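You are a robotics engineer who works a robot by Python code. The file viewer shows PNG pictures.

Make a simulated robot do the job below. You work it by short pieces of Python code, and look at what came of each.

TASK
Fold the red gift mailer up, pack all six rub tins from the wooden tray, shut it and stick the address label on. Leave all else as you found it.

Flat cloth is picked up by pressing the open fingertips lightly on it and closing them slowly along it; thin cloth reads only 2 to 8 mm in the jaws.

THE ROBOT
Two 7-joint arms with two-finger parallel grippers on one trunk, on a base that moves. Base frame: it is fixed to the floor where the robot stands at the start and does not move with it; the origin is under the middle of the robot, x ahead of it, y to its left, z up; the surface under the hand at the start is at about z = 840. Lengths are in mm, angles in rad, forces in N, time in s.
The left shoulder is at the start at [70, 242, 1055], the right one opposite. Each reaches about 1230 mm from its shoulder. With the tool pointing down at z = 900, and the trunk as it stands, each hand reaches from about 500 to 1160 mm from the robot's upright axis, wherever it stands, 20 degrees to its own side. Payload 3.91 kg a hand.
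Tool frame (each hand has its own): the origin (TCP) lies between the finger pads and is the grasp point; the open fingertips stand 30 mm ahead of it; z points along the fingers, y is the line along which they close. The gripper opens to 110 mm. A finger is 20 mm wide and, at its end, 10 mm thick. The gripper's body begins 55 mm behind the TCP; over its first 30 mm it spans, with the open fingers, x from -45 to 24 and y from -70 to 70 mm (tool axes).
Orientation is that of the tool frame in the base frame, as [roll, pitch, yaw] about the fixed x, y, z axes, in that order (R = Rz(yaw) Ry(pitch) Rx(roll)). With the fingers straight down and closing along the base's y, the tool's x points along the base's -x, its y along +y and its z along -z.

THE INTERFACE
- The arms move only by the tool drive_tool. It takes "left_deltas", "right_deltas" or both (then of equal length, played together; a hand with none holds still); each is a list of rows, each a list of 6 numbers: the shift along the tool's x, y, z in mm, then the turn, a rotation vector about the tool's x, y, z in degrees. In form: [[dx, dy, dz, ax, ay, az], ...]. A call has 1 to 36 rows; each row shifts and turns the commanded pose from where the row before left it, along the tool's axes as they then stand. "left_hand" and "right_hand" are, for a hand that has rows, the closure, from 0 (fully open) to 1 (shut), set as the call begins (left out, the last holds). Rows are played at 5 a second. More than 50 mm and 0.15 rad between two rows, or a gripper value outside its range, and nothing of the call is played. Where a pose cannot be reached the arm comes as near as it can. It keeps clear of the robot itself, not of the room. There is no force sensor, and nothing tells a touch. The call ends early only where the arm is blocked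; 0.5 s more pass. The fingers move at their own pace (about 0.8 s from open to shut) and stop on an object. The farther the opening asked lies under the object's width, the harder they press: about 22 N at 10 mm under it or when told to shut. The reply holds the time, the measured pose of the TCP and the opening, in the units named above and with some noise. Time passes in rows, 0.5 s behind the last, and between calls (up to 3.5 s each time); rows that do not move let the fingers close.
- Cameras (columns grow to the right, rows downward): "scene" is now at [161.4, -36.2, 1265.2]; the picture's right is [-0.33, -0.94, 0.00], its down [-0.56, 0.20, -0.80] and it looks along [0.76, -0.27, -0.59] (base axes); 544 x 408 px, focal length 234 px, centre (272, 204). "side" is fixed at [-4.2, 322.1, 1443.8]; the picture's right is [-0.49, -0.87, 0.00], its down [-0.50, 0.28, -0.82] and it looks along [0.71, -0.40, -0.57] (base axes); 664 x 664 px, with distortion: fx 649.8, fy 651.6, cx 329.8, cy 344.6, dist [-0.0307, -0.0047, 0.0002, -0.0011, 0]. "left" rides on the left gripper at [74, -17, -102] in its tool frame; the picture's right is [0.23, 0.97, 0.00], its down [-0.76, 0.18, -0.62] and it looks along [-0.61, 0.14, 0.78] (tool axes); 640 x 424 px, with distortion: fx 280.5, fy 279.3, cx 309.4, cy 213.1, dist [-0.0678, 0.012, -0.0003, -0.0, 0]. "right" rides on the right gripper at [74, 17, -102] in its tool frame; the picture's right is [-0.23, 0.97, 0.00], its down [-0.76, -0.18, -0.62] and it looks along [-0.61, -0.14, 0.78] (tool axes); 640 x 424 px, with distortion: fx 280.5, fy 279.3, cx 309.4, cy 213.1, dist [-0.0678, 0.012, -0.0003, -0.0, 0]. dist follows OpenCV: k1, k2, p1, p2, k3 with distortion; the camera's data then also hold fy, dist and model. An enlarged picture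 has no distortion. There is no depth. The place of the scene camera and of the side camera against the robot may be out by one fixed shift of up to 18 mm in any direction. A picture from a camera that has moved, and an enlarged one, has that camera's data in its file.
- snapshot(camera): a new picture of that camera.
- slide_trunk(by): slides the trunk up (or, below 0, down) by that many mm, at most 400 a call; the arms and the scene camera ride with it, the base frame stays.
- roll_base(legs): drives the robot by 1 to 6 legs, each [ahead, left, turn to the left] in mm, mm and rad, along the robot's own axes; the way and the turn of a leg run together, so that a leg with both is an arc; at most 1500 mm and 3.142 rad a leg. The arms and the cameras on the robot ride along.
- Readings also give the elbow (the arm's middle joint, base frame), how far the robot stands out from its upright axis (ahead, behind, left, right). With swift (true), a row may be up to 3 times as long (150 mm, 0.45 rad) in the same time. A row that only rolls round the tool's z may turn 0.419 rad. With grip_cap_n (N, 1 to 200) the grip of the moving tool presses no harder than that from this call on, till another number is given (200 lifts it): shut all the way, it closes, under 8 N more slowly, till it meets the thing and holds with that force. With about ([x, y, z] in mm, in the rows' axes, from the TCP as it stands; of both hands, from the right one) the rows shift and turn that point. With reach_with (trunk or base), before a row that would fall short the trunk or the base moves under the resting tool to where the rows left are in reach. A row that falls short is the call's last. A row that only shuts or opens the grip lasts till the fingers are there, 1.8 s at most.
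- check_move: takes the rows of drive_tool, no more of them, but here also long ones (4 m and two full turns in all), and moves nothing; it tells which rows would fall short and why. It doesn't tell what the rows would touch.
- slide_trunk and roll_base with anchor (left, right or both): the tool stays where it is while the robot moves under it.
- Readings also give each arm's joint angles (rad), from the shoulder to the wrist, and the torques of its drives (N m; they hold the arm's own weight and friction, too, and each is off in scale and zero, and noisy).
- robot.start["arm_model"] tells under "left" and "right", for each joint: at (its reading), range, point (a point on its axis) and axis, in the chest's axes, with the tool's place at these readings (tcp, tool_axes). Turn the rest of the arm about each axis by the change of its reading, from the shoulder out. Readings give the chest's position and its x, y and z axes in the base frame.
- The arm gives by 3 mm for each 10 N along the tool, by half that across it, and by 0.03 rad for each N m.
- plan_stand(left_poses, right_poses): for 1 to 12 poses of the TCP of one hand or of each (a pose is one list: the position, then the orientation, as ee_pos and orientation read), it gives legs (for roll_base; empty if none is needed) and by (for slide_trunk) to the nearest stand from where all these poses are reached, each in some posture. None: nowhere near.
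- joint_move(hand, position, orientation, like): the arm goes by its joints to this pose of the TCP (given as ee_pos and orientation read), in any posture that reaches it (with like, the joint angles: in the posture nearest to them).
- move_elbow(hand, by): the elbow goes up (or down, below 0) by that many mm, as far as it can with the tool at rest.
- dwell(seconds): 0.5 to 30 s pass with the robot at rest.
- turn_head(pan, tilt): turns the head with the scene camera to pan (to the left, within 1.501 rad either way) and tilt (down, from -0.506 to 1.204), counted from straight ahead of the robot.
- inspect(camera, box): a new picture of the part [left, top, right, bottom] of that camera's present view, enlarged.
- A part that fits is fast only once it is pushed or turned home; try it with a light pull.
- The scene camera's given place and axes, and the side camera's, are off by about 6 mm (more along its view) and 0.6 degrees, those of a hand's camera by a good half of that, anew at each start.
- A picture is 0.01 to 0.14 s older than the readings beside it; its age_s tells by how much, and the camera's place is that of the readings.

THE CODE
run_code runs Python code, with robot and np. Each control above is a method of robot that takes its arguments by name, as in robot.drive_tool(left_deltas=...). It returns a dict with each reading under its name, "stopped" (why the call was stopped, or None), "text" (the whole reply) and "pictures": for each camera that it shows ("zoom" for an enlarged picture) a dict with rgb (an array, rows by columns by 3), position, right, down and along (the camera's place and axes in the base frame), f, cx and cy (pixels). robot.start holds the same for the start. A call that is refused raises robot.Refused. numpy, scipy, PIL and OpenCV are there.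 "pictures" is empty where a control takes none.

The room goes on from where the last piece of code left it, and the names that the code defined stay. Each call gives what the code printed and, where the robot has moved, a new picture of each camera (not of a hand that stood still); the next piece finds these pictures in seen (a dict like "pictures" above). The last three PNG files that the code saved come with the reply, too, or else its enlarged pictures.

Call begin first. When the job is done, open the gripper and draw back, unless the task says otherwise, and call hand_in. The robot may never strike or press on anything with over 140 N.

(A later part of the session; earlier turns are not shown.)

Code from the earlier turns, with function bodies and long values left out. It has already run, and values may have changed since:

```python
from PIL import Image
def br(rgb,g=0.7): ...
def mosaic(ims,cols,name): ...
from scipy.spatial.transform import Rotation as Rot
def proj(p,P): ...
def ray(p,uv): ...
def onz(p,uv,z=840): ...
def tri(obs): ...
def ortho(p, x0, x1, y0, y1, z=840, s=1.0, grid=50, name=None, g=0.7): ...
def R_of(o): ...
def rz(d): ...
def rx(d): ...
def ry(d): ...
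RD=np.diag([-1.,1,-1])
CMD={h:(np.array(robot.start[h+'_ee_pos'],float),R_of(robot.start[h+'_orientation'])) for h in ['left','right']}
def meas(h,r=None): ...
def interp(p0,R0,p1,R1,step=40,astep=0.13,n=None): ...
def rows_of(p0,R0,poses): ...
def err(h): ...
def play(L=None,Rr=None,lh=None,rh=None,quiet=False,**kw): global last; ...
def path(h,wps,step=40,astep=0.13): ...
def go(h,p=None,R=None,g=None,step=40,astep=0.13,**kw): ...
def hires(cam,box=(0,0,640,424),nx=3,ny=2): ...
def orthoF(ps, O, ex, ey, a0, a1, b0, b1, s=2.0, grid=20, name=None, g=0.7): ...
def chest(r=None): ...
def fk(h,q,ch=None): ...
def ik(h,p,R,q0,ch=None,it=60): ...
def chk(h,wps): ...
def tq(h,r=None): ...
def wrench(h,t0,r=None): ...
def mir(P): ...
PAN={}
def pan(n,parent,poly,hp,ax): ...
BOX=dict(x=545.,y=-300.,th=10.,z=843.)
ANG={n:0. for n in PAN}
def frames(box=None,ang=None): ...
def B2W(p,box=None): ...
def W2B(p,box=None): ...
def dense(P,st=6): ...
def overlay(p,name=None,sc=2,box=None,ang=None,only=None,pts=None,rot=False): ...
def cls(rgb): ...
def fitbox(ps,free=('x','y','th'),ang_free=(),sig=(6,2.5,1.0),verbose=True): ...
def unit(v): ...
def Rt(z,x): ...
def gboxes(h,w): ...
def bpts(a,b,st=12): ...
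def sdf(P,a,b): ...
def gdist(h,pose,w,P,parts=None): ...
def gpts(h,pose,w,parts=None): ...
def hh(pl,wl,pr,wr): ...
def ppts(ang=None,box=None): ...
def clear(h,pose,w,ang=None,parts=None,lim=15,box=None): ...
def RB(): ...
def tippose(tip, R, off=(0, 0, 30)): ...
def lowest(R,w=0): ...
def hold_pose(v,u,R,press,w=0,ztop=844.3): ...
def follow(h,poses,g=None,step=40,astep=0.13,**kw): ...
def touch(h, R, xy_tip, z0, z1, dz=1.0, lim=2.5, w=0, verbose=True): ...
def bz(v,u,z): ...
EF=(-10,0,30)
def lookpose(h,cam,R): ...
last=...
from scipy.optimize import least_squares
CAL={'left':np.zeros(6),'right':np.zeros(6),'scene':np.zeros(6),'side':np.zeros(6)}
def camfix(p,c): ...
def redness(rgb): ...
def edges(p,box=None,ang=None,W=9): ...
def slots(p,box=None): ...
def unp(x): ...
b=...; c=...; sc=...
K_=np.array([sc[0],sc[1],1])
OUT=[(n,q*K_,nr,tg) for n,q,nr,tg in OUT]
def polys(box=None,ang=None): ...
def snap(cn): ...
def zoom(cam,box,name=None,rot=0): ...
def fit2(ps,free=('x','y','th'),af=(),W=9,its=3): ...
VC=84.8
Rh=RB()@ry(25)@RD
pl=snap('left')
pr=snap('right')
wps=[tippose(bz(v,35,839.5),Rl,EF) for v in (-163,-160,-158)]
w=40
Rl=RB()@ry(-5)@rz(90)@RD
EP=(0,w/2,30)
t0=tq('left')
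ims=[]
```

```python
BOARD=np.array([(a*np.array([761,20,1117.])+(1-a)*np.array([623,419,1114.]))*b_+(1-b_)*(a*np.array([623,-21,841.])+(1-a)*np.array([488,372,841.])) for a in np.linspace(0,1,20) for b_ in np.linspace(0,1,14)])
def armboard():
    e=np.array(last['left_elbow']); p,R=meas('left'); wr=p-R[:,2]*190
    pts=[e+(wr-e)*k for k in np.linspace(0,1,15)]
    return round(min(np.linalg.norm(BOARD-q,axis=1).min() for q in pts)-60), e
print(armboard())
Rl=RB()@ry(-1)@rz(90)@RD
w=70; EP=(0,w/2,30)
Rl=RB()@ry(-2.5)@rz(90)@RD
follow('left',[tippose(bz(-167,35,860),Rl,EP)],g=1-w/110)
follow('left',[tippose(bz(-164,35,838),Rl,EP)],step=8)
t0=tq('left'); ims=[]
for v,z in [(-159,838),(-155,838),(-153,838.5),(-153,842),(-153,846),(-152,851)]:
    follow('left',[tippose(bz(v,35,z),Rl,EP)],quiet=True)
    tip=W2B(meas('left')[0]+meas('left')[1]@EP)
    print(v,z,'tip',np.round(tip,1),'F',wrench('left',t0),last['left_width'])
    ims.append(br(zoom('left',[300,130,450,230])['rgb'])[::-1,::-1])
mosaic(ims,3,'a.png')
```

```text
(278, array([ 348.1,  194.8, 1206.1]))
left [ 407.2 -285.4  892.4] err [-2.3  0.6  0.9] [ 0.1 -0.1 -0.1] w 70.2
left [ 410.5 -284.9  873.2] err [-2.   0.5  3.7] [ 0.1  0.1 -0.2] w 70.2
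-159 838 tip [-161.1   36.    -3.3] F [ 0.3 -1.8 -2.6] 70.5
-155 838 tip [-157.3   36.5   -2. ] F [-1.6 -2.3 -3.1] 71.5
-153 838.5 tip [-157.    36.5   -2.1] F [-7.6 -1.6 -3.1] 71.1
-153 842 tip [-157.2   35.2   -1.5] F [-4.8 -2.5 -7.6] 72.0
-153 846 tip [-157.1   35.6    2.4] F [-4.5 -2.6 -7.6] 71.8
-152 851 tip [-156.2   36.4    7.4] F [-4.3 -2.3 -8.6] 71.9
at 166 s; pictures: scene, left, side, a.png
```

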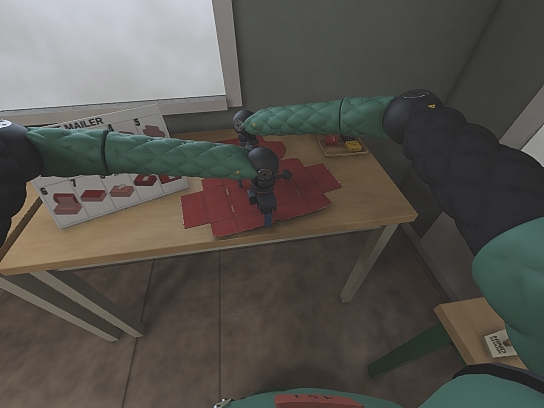

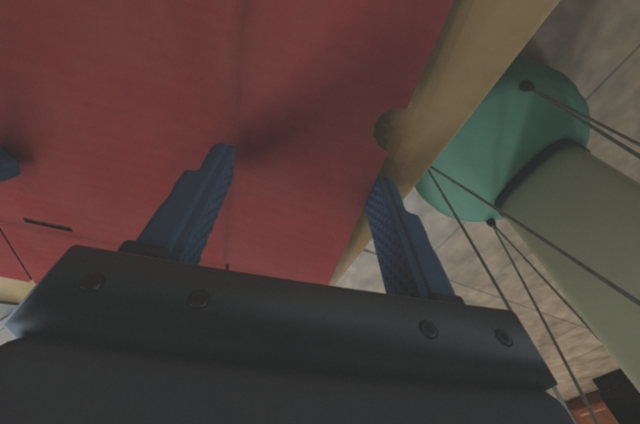

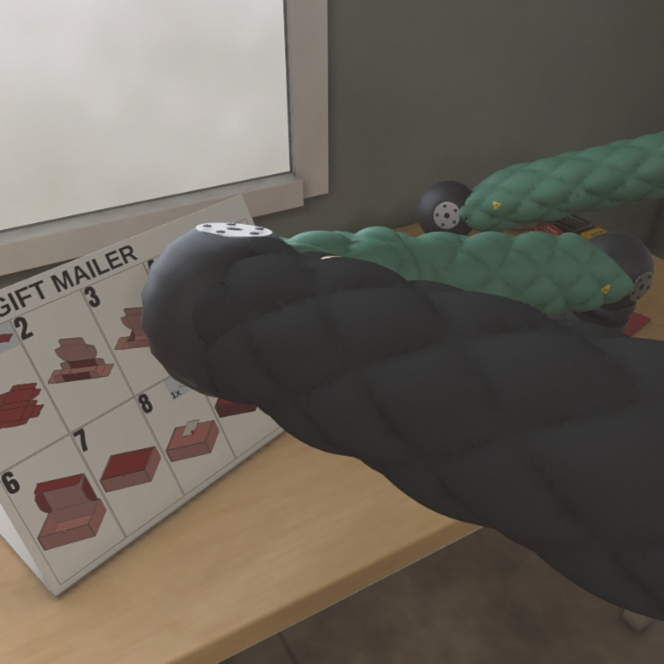

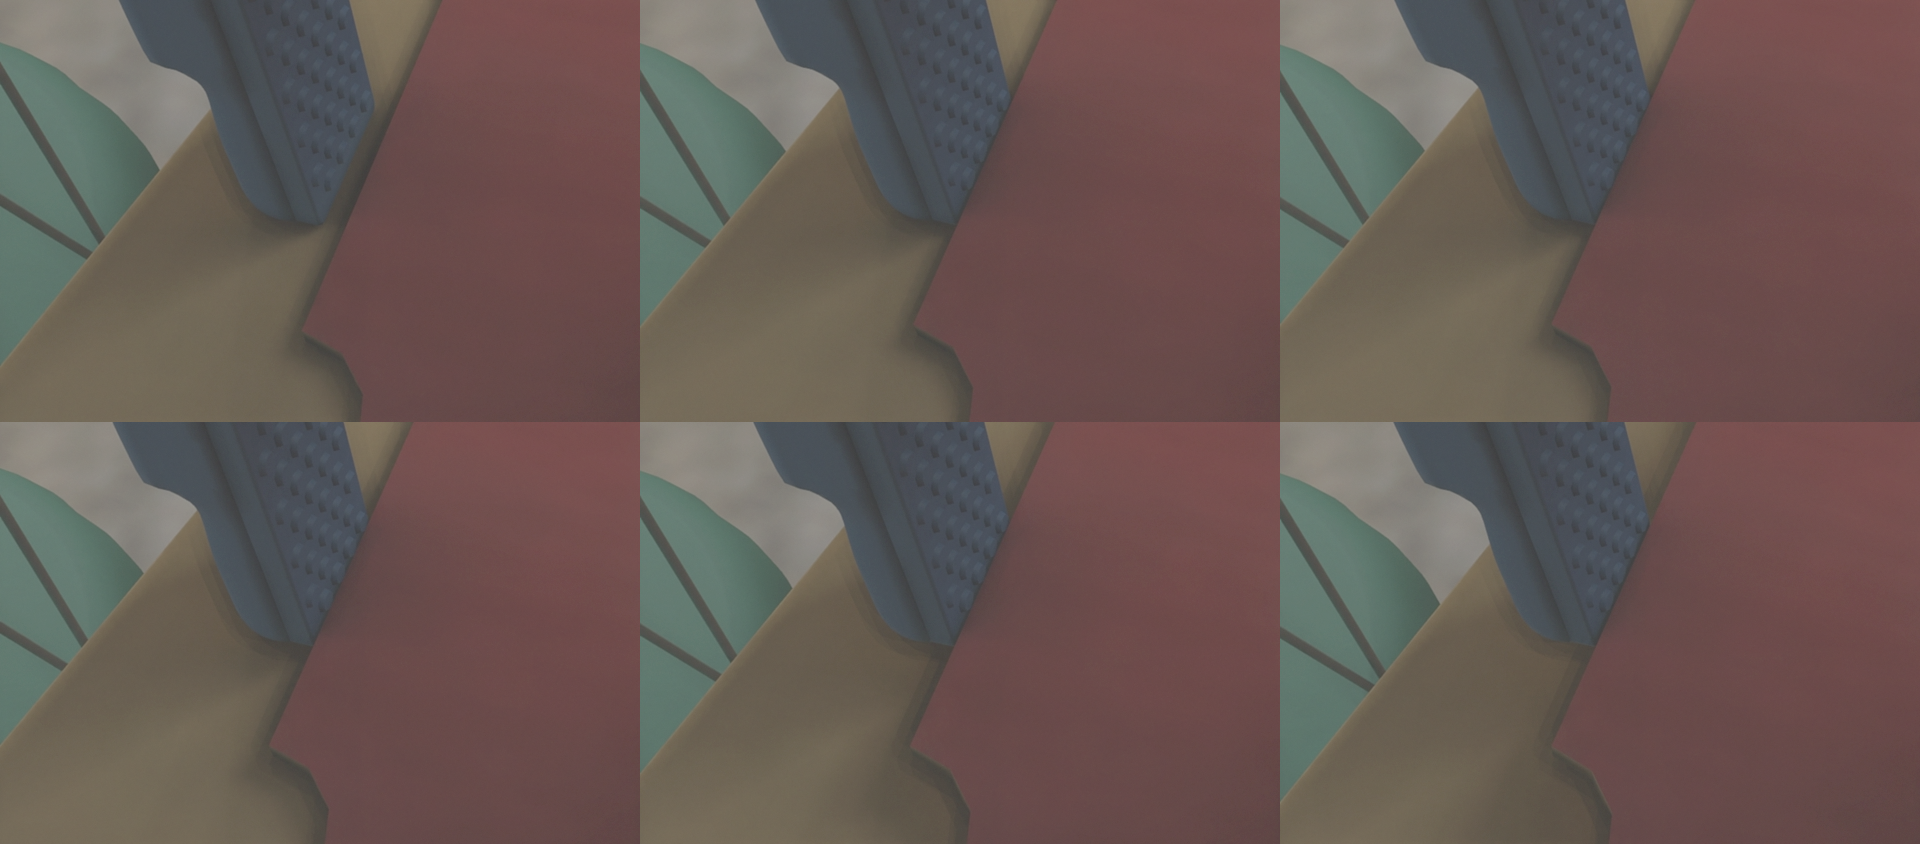

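```python
def fp(a,r,lean,u=35):
    R=RB()@ry(-lean)@rz(90)@RD
    return tippose(bz(-VC-r*np.cos(np.radians(a)),u,841+r*np.sin(np.radians(a))),R,EP)
wps=[fp(a,67.5,2.5+max(0,a-15)*0.4) for a in (13,18,24,30,37,44,50)]
print([hh(p,w,CMD['right'],110) for p in wps])
follow('left',wps); print(wrench('left',t0))
zoom('scene',[190,150,350,270],'a.png')
```

```text
[(45.3, 'body2'), (46.0, 'body2'), (47.5, 'body'), (47.7, 'body'), (46.6, 'body'), (46.9, 'body'), (48.2, 'body')]
left [ 438.7 -280.   932.6] err [-0.5  0.3  1.2] [-0.   0.1 -0.3] w 69.7
[ 3.1 -1.5 -5.6]
at 168 s; pictures: scene, left, side, a.png
```

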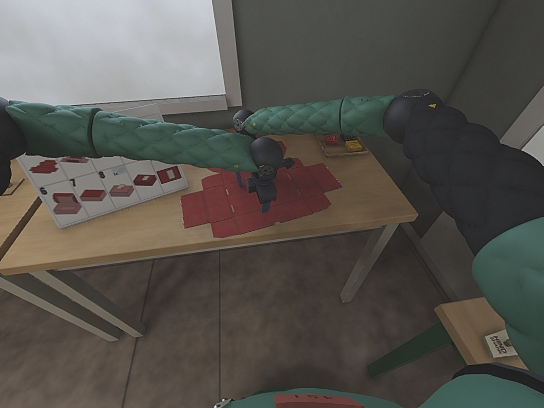

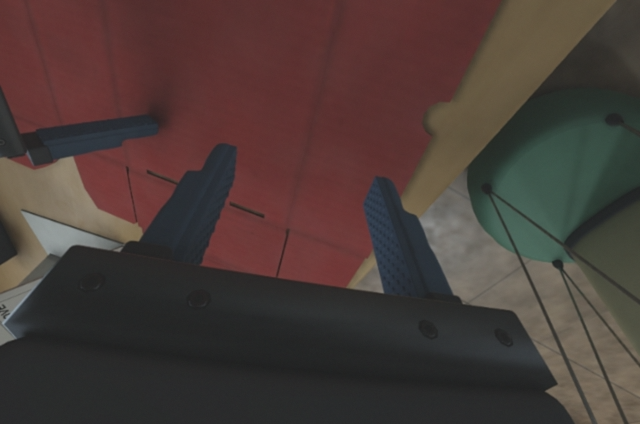

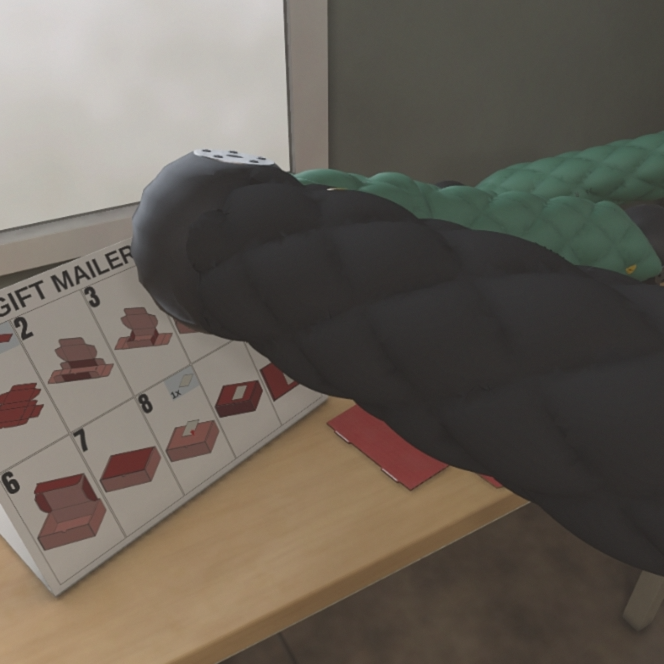

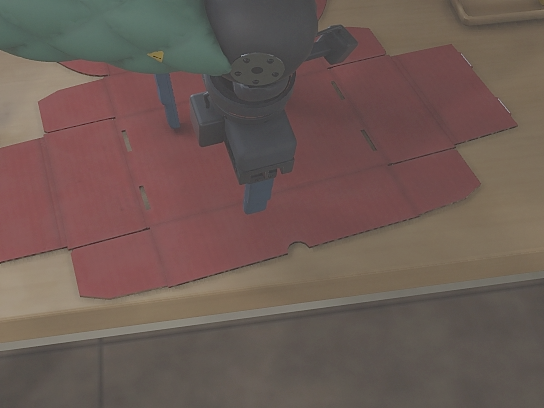

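```python
pl=snap('left'); pr=snap('right')
fit2([pl,pr],af=('F',))
def fq(v,z,lean,u=35):
    return tippose(bz(v,u,z),RB()@ry(-lean)@rz(90)@RD,EP)
follow('left',[fq(-167,870,2),fq(-166,846,2)])
follow('left',[fq(-164,838,2)],step=8)
t0=tq('left'); ims=[]
for seq in [[(-160,838,2),(-156,838,2),(-153,838.5,2)],[(-153,841,5),(-153,843,9),(-153,844.5,13),(-153,846,17),(-153,847.5,21),(-152.5,849,25),(-152.5,850,29)],[(-152,851,34),(-151.5,852,39),(-151,853,44)]]:
    follow('left',[fq(*s) for s in seq],quiet=True)
    tip=W2B(meas('left')[0]+meas('left')[1]@EP)
    print(seq[-1],'tip',np.round(tip,1),'F',wrench('left',t0),last['left_width'])
    ims.append(br(zoom('left',[300,130,450,230])['rgb'])[::-1,::-1])
mosaic(ims,3,'a.png')
```

```text
{'x': 550.7, 'y': -296.5, 'th': 10.7, 'z': 843.1} {'F': 4.6} n [15, 20] res 0.36
left [ 413.6 -287.5  877. ] err [-0.8 -0.9 -0.2] [ 0.2  0.1 -0.3] w 69.7
left [ 414.8 -285.9  871.1] err [-1.6  0.3  1.9] [ 0.2  0.  -0.2] w 69.6
(-153, 838.5, 2) tip [-158.7   35.7   -2.7] F [-12.4  -1.2  -0.4] 72.1
(-152.5, 850, 29) tip [-153.4   36.2    8.2] F [ 0.8  0.8 -2.5] 69.9
(-151, 853, 44) tip [-151.4   35.3   10.6] F [ 1.1  0.1 -2.7] 69.9
at 174 s; pictures: scene, left, side, a.png
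```

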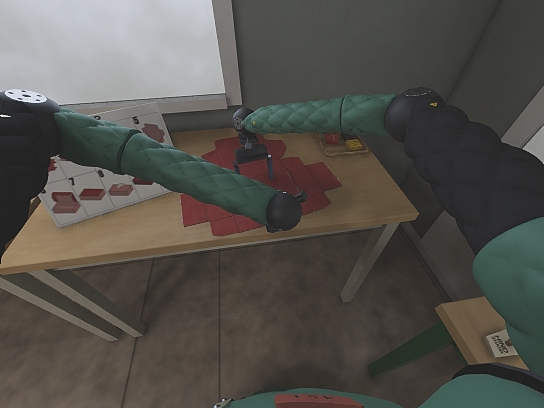

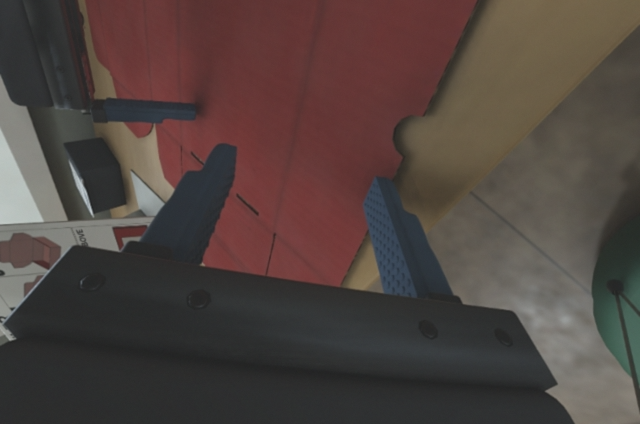

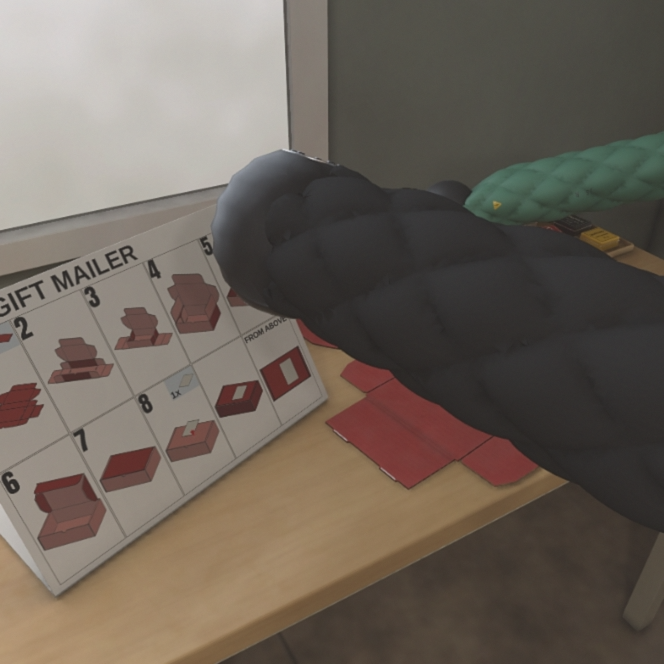

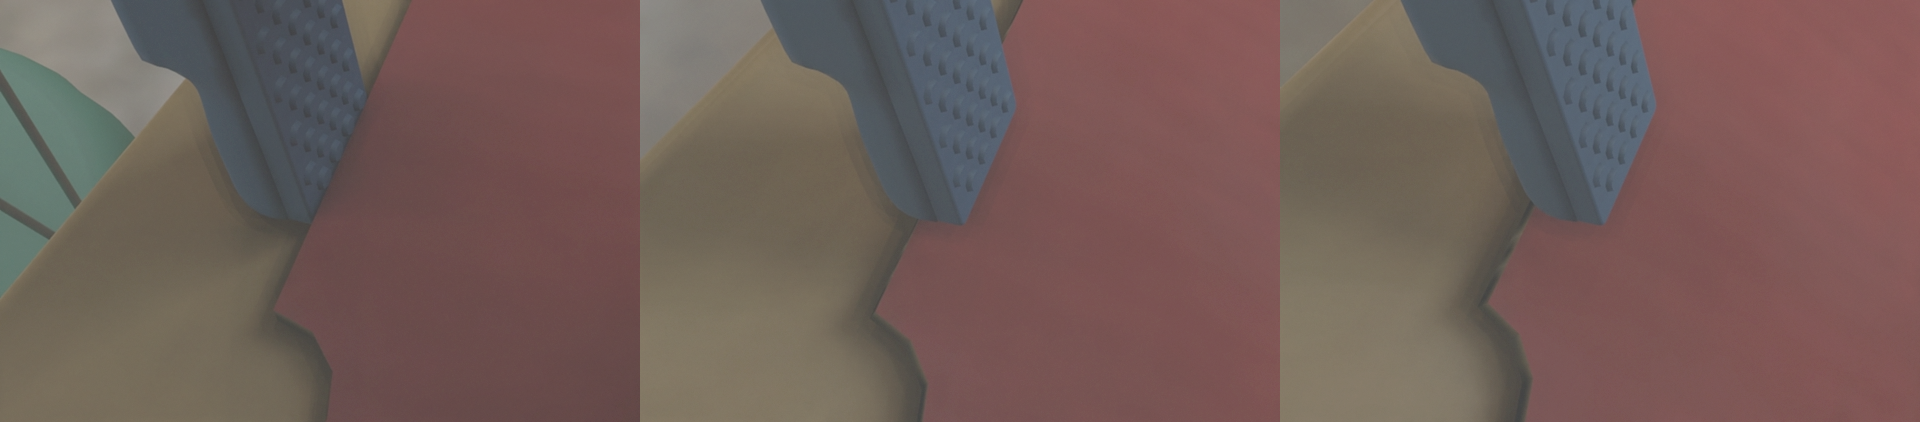

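```python
follow('left',[fq(-175,900,44),fq(-190,960,10)])
go('left',[330,-80,1080],RD)
go('right',CMD['right'][0]+[0,0,80],None)
pl=snap('left'); pr=snap('right')
fit2([pl,pr],af=('F',))
R=RB()@RD
follow('right',[tippose(bz(412,0,930),R)])
pr=snap('right')
follow('right',[tippose(bz(413,0,860),R)])
overlay(snap('right'),'a.png')
```

```text
left [ 385.4 -291.4  997.3] err [-0.9  0.5  1.7] [ 0.1 -0.  -0.4] w 69.9
left [ 328.5  -79.  1081. ] err [-1.5  1.   1. ] [ 0.3 -0.  -0.1] w 69.9
right [ 601.9 -275.8  946.5] err [-0.3 -1.3 -0.2] [-0.1 -0.3  0.3] w 109.9
{'x': 552.9, 'y': -295.3, 'th': 10.5, 'z': 843.1} {'F': 0.1} n [105, 55] res 0.31
right [ 819.9 -241.9  954.6] err [-138.1  -21.8   -5.4] [-1.9  9.8  0.2] w 109.9
right [ 810.6 -242.9  885. ] err [-148.4  -22.9   -5. ] [-2.1  9.9  0.2] w 109.9
at 185 s; pictures: scene, right, left, side, a.png
```

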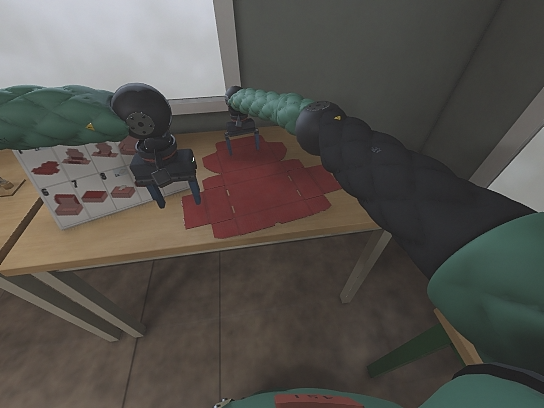

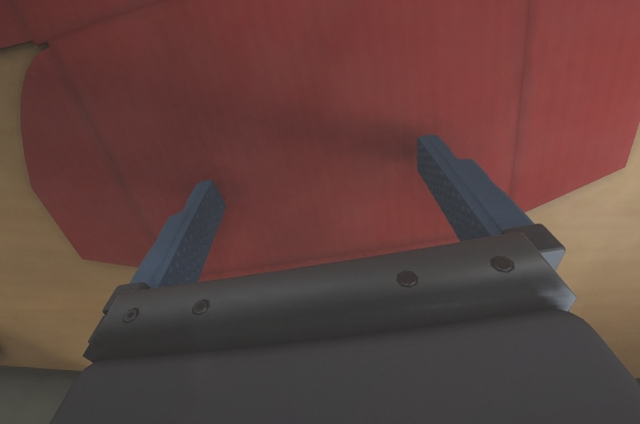

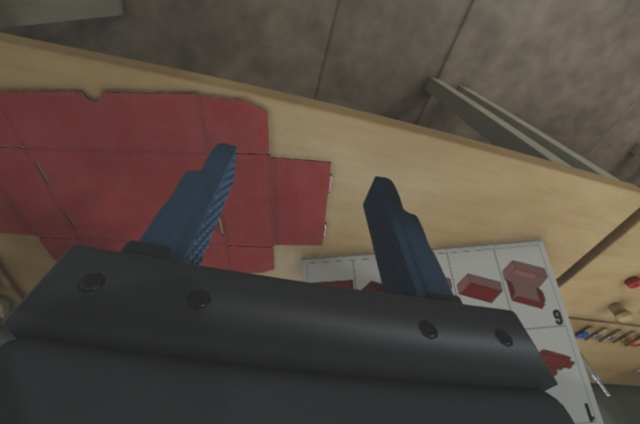

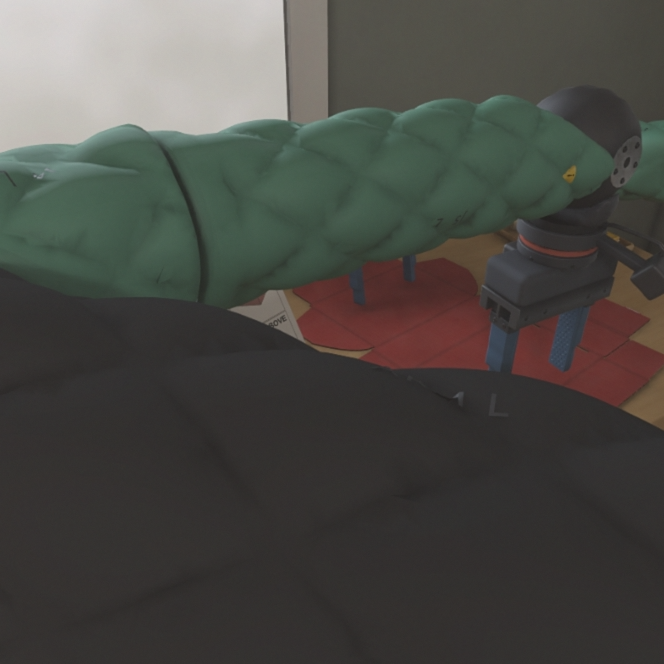

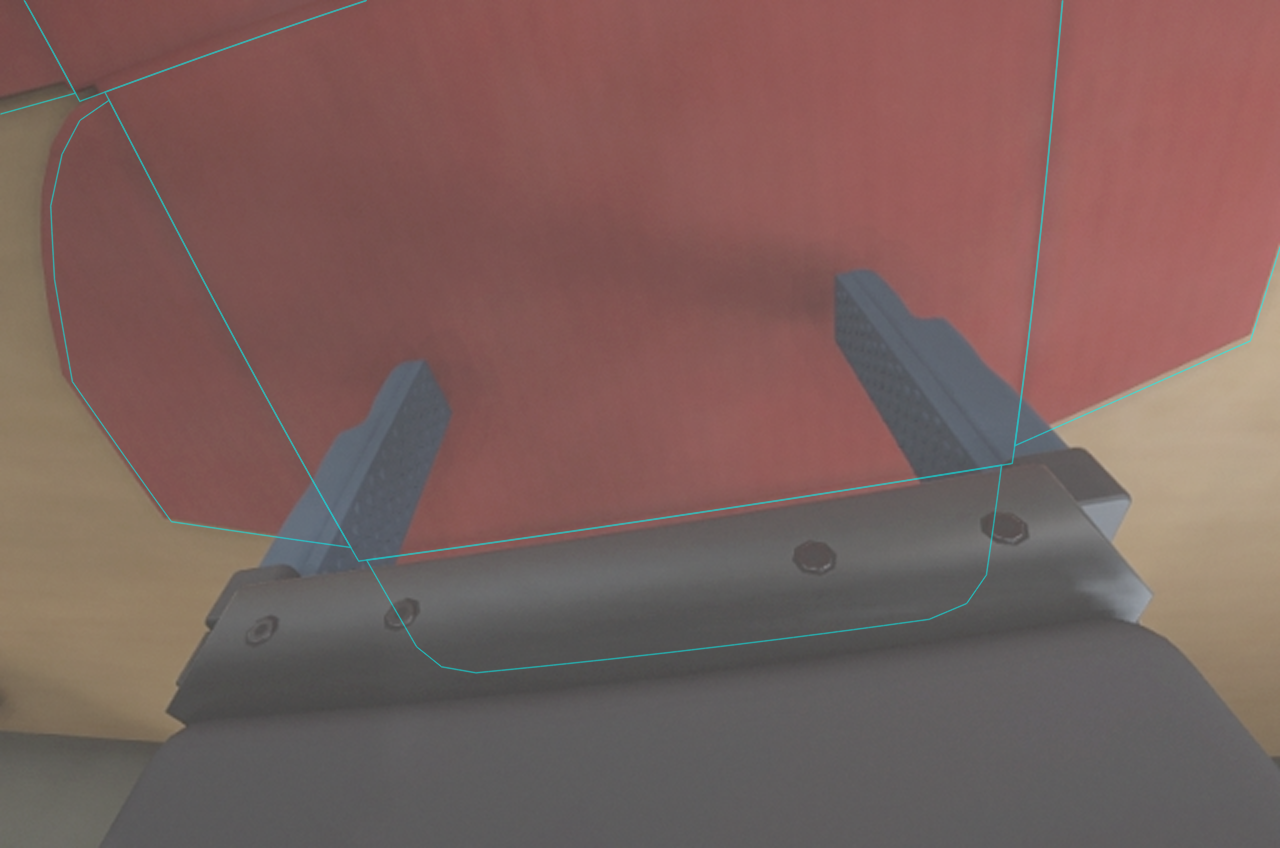

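```python
print(last['text'][:900])
class Short(Exception): pass
def play(L=None,Rr=None,lh=None,rh=None,quiet=False,tol=18,**kw):
    global last
    n=max(len(L or []),len(Rr or []),1)
    P={}
    if L is not None or lh is not None: P['left']=list(L or [CMD['left']])
    if Rr is not None or rh is not None: P['right']=list(Rr or [CMD['right']])
    for h in P: P[h]=P[h]+[P[h][-1]]*(n-len(P[h]))
    for s in range(0,n,36):
        a=dict(kw)
        for h in P: a[h+'_deltas']=rows_of(*CMD[h],P[h][s:s+36])
        if lh is not None: a['left_hand']=lh
        if rh is not None: a['right_hand']=rh
        last=robot.drive_tool(**a)
        for h in P: CMD[h]=P[h][s:s+36][-1]
        tx=last['text']
        bad=[h for h in P if np.linalg.norm(err(h)[0])>tol or np.linalg.norm(err(h)[1])>6]
        if last['stopped'] or bad or 'short' in tx or 'not played' in tx:
            print('STOPPED',last['stopped'],[(h,err(h)) for h in P]); print('\n'.join(l for l in tx.split('\n') if not any(l.startswith(k) for k in ('chest','head','stands','robot x','trunk travel'))))
            for h in P: CMD[h]=meas(h)
            raise Short()
    if not quiet:
        for h in P: print(h,np.round(meas(h)[0],1),'err',*err(h),'w',last[h+'_width'])
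    return True
CMD['right']=meas('right')
chk('right',[tippose(bz(413,0,930),RB()@ry(-15)@RD)])
chk('right',[tippose(bz(413,0,845),RB()@RD)])
```

```text
t: 184.8
left_ee_pos: [329.3, -78.7, 1082.5]
left_orientation: [3.136, 0.0, 3.139]
left_width: 69.9
left_joint angles: [1.719, 0.873, -1.707, 2.321, -1.525, 1.496, -1.705]
left_joint torques: [37.5, -1.78, 17.29, -4.58, 0.03, 0.18, -0.05]
left_elbow: [209.9, 405.8, 1316.9]
right_ee_pos: [810.6, -242.9, 885.0]
right_orientation: [-3.138, -0.177, -2.955]
right_width: 109.9
right_joint angles: [1.435, -0.028, -1.792, 0.422, -1.388, 1.517, -2.883]
right_joint torques: [62.1, 0.3, 7.42, -1.45, -0.03, 0.14, 0.13]
right_elbow: [372.1, -419.3, 1181.6]
right joints allow a turn about the tool's z of: [5.934, 0.0]
trunk travel left (down, up): [-715.0, 225.0]
robot x, y, heading: [-229.8, -231.3, 0.001]
stands out: [1131.0, 270.0, 720.0, 309.0]
chest position: [-214.2, -225.5, 1265.7]
chest axes: [[0.9999, 0.0016, -0.0109], [-0.0016, 1.0, -0.0027], [0.0109, 0.0027, 0.9999]]
head pan, tilt: [-0.148
right right hand would fall short: row 1 (row 1: joint 7 at its end (1 is at the shoulder); short by 155.0 mm and 0.419 rad; no clear posture reaches the last pose from here; it does with the base 200.0 mm ahead and 0.0 to the left; with reach_with the robot looks for a place from which the rows are in reach)
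right right hand would fall short: row 1 (row 1: joint 7 at its end (1 is at the shoulder); short by 150.0 mm and 0.175 rad; no clear posture reaches the last pose from here; it does with the base 200.0 mm ahead and 0.0 to the left; with reach_with the robot looks for a place from which the rows are in reach)
at 185 s; pictures: scene, side
```

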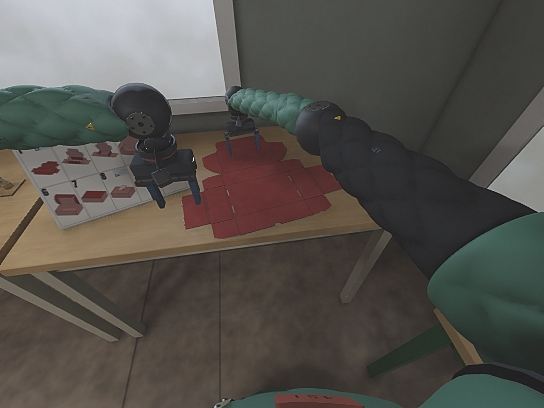

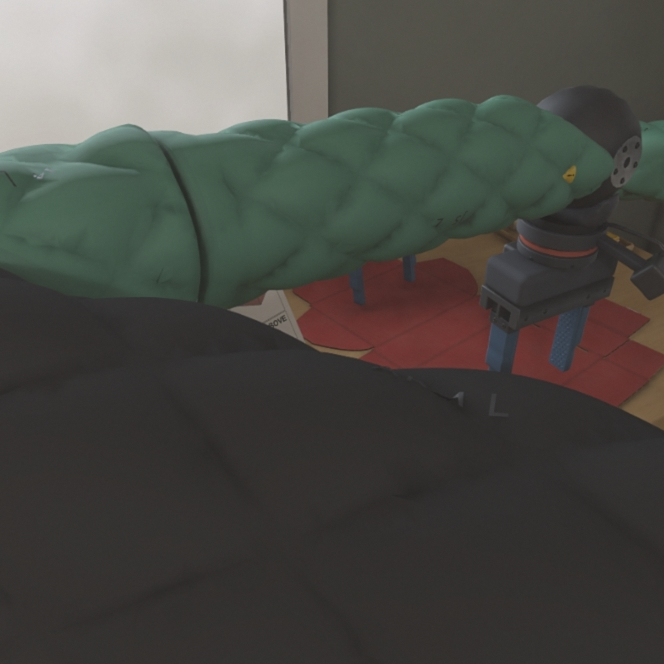

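```python
print(last['text'][880:])
def sync(hs=('left','right'),n=4):
    global last
    rs=[]
    for k in range(n): last=robot.dwell(seconds=0.5); rs.append(last)
    for h in hs:
        CMD[h]=(np.mean([meas(h,r)[0] for r in rs],0),Rot.from_matrix([meas(h,r)[1] for r in rs]).mean().as_matrix())
go('right',[680,-300,980],RD)
last=robot.roll_base(legs=[[190,40,0]])
sync()
print(last['robot x, y, heading'],last['right_joint angles'],armboard())
chk('right',[tippose(bz(413,0,900),RB()@RD),tippose(bz(413,0,842),RB()@RD),tippose(bz(350,0,842),RB()@RD)])
```

```text
d pan, tilt: [-0.148, 0.799]
right [ 678.5 -301.   978.9] err [-1.5 -1.  -1.1] [ 0.3 -0.9  0. ] w 109.9
[-37.1, -187.0, 0.002] [1.578, 0.457, -1.77, 1.398, -1.546, 1.36, -2.203] (228, array([ 403.9,  443.2, 1321.7]))
right every row is in reach
at 192 s; pictures: scene, right, left, side
```

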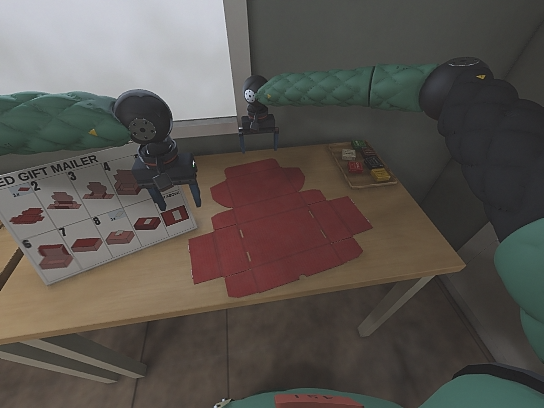

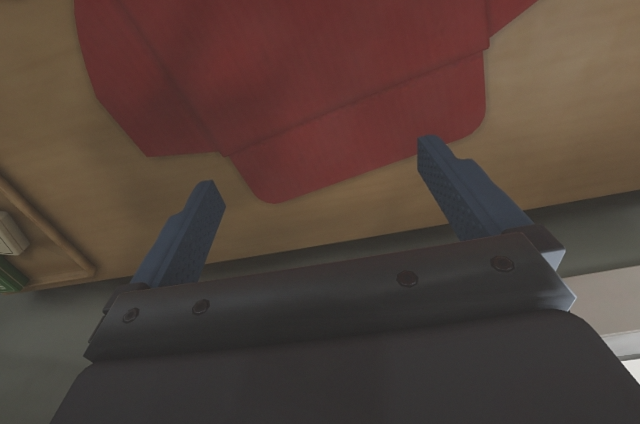

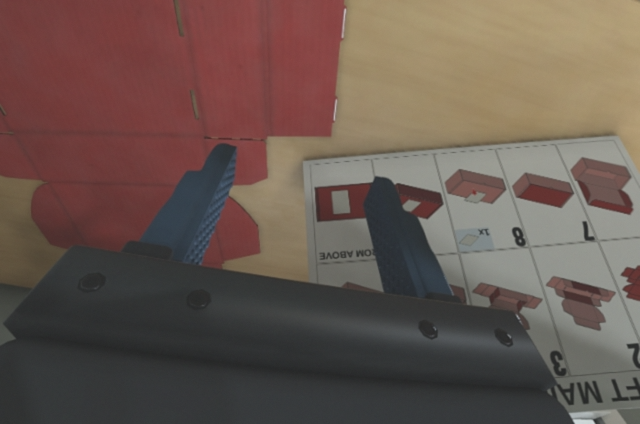

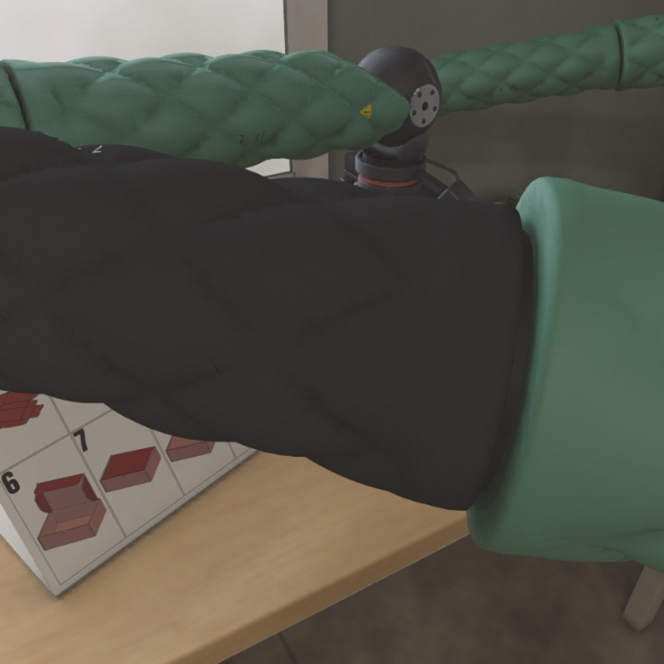

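```python
R=RB()@RD
follow('right',[tippose(bz(414,0,900),R)])
follow('right',[tippose(bz(414,0,850),R)])
touch('right',R,B2W([414,0,0]),845,836,1.5,w=110)
```

```text
right [ 961.8 -218.7  929.1] err [ 1.9  1.1 -0.9] [-0.  -0.1 -0.2] w 109.9
right [ 959.8 -218.5  879.3] err [-0.1  1.3 -0.7] [-0.  -0.1 -0.2] w 109.9
845.0 845.4 [0. 0. 0.]
843.5 842.7 [-0.4  0.4 -0.3]
842.0 841.4 [-0.2 -0.1 -1.4]
840.5 840.6 [0.7 0.8 0.3]
839.0 840.6 [-1.1  0.3  2.8]
837.5 840.6 [-1.8 -0.3  5.8]
at 199 s; pictures: scene, right, side
```

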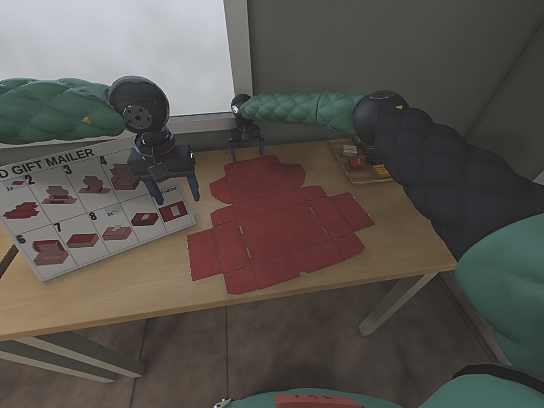

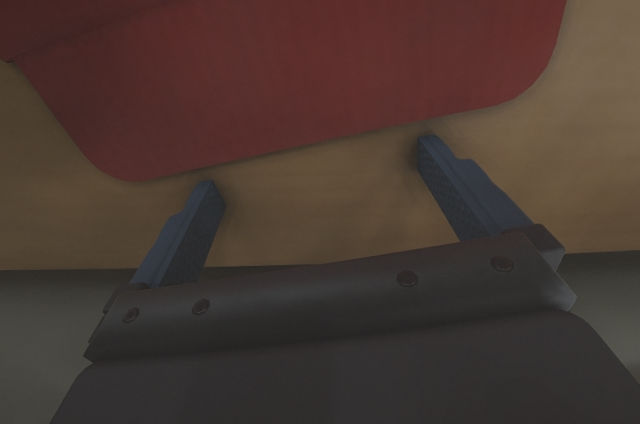

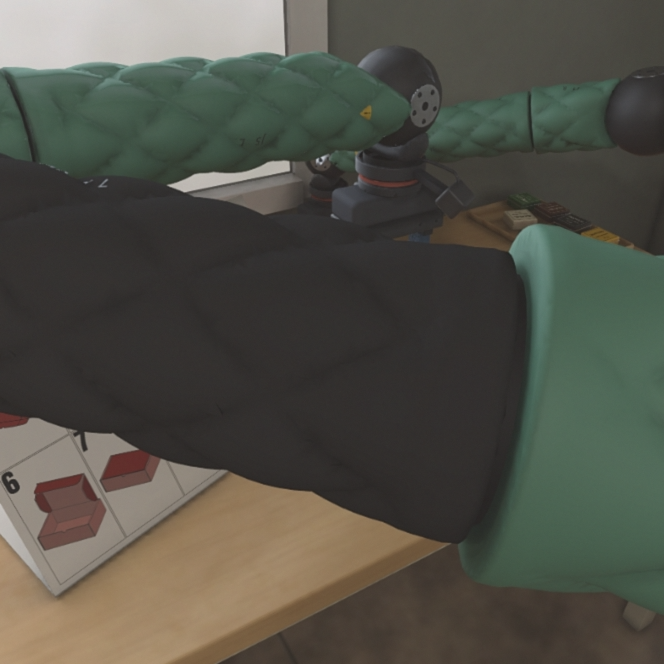

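```python
follow('right',[tippose(bz(414,0,840.0),R),tippose(bz(402,0,840.0),R),tippose(bz(340,-40,840.0),rz(-6)@R)],step=4)
go('right',CMD['right'][0]+[8,0,60],None)
BOX.update(x=490,y=-312,th=6)
pl=snap('left'); pr=snap('right')
fitbox([pl,pr]); fit2([pl,pr])
overlay(pl,'a.png')
```

```text
right [ 893.6 -272.4  870.3] err [-0.9  0.2  0.3] [-0.  -0.2  0. ] w 110.1
right [ 900.3 -272.2  931.3] err [-2.2  0.4  1.3] [-0.  -0.2  0. ] w 110.1
{'x': 487.3, 'y': -295.9, 'th': 4.7, 'z': 843.1} {}
{'x': 487.2, 'y': -296.2, 'th': 4.6, 'z': 843.1} {} n [74, 45] res 0.52
at 205 s; pictures: scene, right, side, a.png
```

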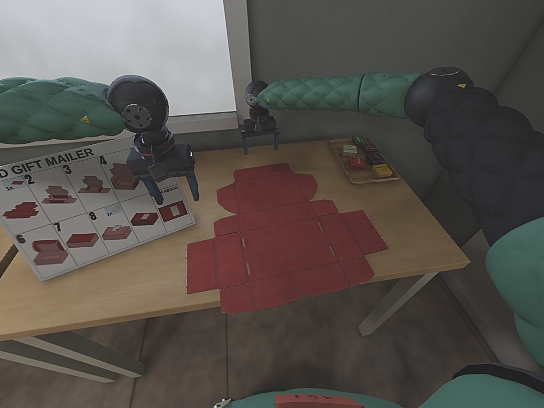

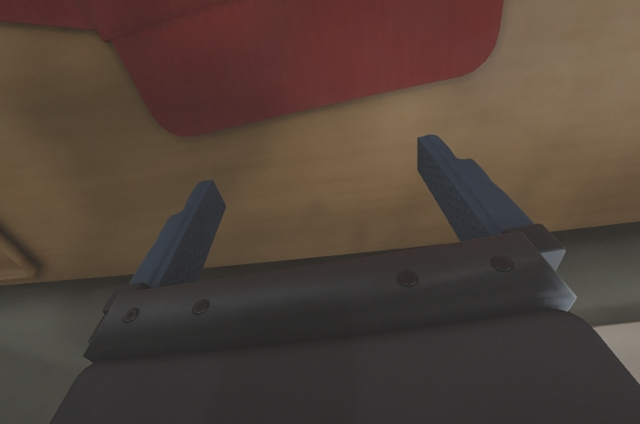

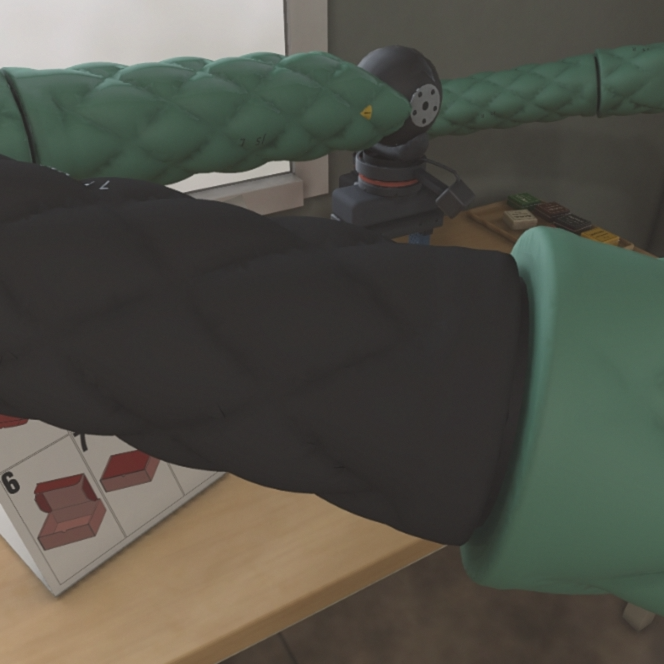

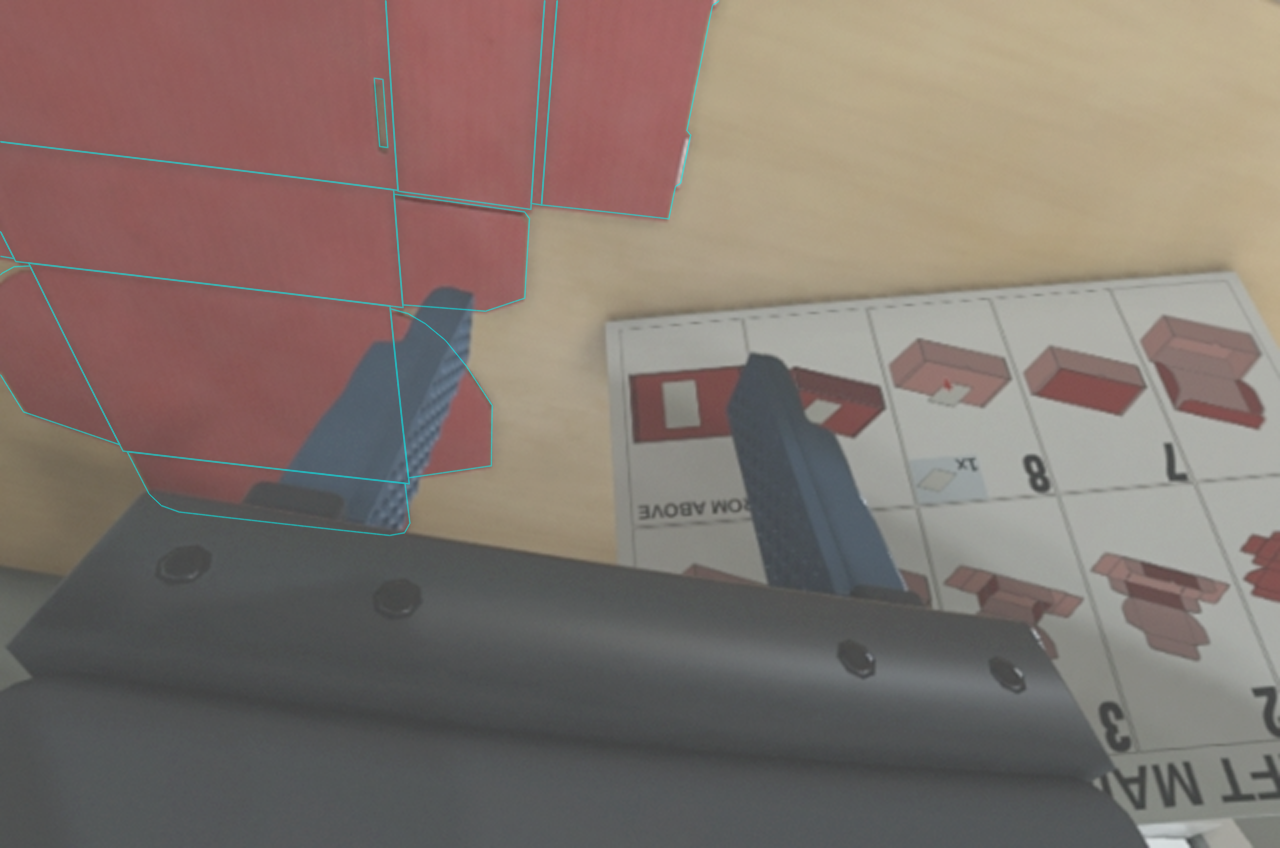

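```python
go('right',[820,-330,1000],RD)
last=robot.roll_base(legs=[[-190,-60,0]])
sync()
print(last['robot x, y, heading'])
Rh=RB()@ry(25)@RD
def hold(h,v,u,R,w,press=9,app=40):
    follow(h,[hold_pose(v,u,R,-app,w)],g=1-w/110,quiet=True)
    follow(h,[hold_pose(v,u,R,-3,w)],step=15,quiet=True)
    t0=tq(h)
    follow(h,[hold_pose(v,u,R,press,w)],step=4); print('hold force',wrench(h,t0))
hold('right',48,0,Rh,110,press=7)
def fs(a,r,lean,u=35):
    # closed left fingers, leading tip edge at radius r and angle a about the front crease
    return tippose(bz(-VC-r*np.cos(np.radians(a)),u,842+r*np.sin(np.radians(a))),RB()@ry(-lean)@RD,EF)
pre=tippose(bz(-190,35,822),RB()@ry(-60)@RD,EF)
seq=[fs(-14,62,60),fs(0,60,60),fs(15,58,60),fs(30,58,60),fs(45,58,55),fs(60,58,50),fs(75,58,45),fs(90,58,45),fs(110,58,40),fs(130,58,35)]
print([hh(p,0,CMD['right'],110) for p in seq])
print([round(gpts('left',p,0)[gpts('left',p,0)[:,0]>360][:,2].min()) if (gpts('left',p,0)[:,0]>360).any() else None for p in seq])
chk('left',[(pre[0]+[0,0,120],pre[1]),pre]+seq)
```

```text
right [ 819.5 -330.2  998.4] err [-0.5 -0.2 -1.6] [-0.3 -0.2  0. ] w 110.1
[-228.5, -247.0, 0.002]
right [ 545.6 -291.5  873.3] err [-2.1 -0.1  4.6] [-0.   0.1 -0.2] w 109.8
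hold force [-2.3 -2.5 16.5]
[(185.1, 'f+'), (184.0, 'f+'), (180.4, 'f+'), (176.1, 'f+'), (165.1, 'f+'), (150.0, 'f+'), (134.2, 'body'), (119.1, 'body'), (91.8, 'body'), (68.1, 'body')]
[None, None, None, None, None, 892, 884, 886, 884, 875]
left every row is in reach
at 214 s; pictures: scene, right, left, side
```

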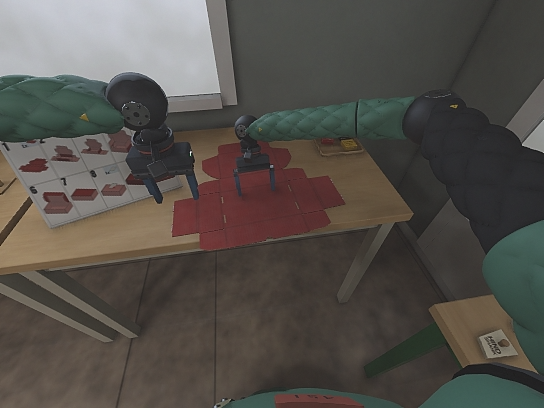

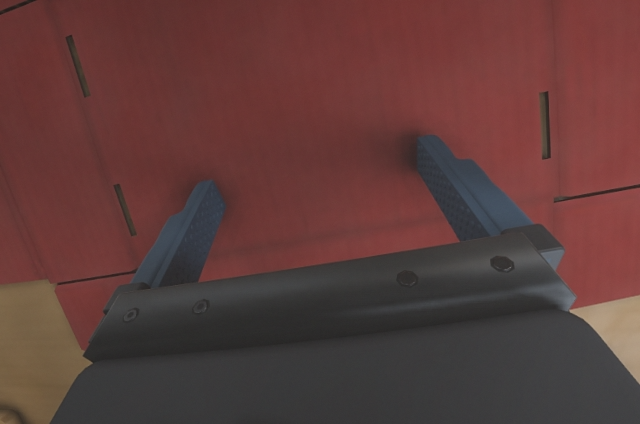

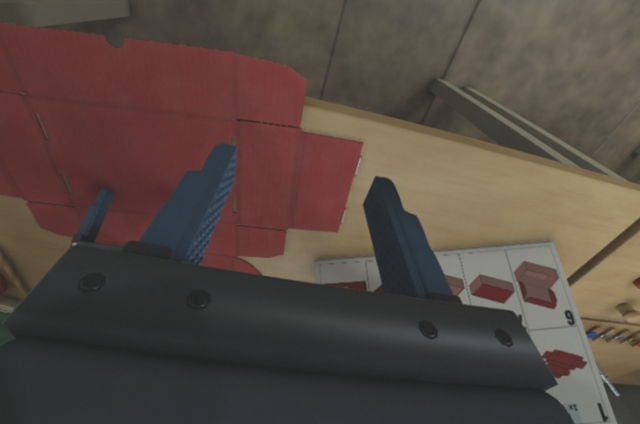

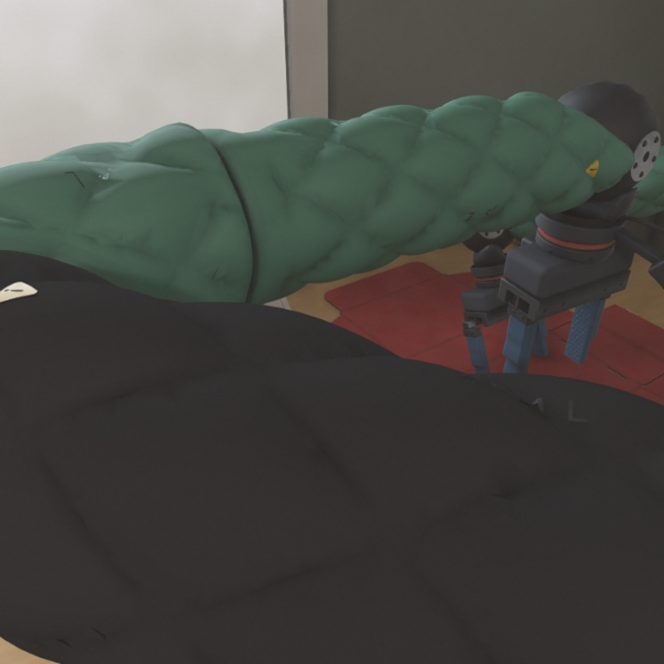

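```python
go('right',CMD['right'][0]+[0,0,25],None,quiet=True)
Rh=RB()@ry(30)@RD
hold('right',0,0,Rh,110,press=8,app=15)
seq=[fs(-14,62,60),fs(0,60,60),fs(15,58,60),fs(30,58,60),fs(45,58,55),fs(60,58,50),fs(75,58,45),fs(90,58,45),fs(110,58,45),fs(130,58,45)]
print([hh(p,0,CMD['right'],110) for p in seq])
follow('left',[(pre[0]+[0,0,120],pre[1]),pre],g=1.0)
follow('left',seq[:1],step=10)
t0=tq('left'); ims=[]
for s in seq[1:6]:
    follow('left',[s],step=5,quiet=True); print(wrench('left',t0),err('left')[0])
    ims.append(br(zoom('scene',[180,150,340,270])['rgb']))
mosaic(ims,3,'a.png')
```

```text
right [ 501.8 -296.9  874.5] err [-0.4 -1.9  7.2] [-0.1 -0.2  0.3] w 109.6
hold force [ 0.7 -0.6 18.3]
[(138.0, 'f+'), (136.6, 'f+'), (133.0, 'f+'), (129.1, 'f+'), (123.2, 'f+'), (115.2, 'f+'), (99.9, 'body'), (84.7, 'body'), (65.7, 'body'), (52.5, 'body')]
left [ 264.  -278.2  828.8] err [-0.2  0.7  0.5] [ 0.2 -0.  -0.1] w 0.0
left [ 309.6 -274.3  833.2] err [ 0.6  1.  -0.1] [ 0.2 -0.  -0.1] w 0.0
[-0.1  0.1 -1.3] [-1.4  1.8 -0.5]
[-3.6  0.  -2. ] [-0.5  1.5 -1.9]
[-1.8  0.7 -3.2] [-0.2  2.2 -1.8]
[-5.7  0.9 -1.9] [-1.6  2.1 -0.9]
[-7.7  1.3 -0.9] [-2.   1.3 -1.9]
at 228 s; pictures: scene, right, left, side, a.png
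```

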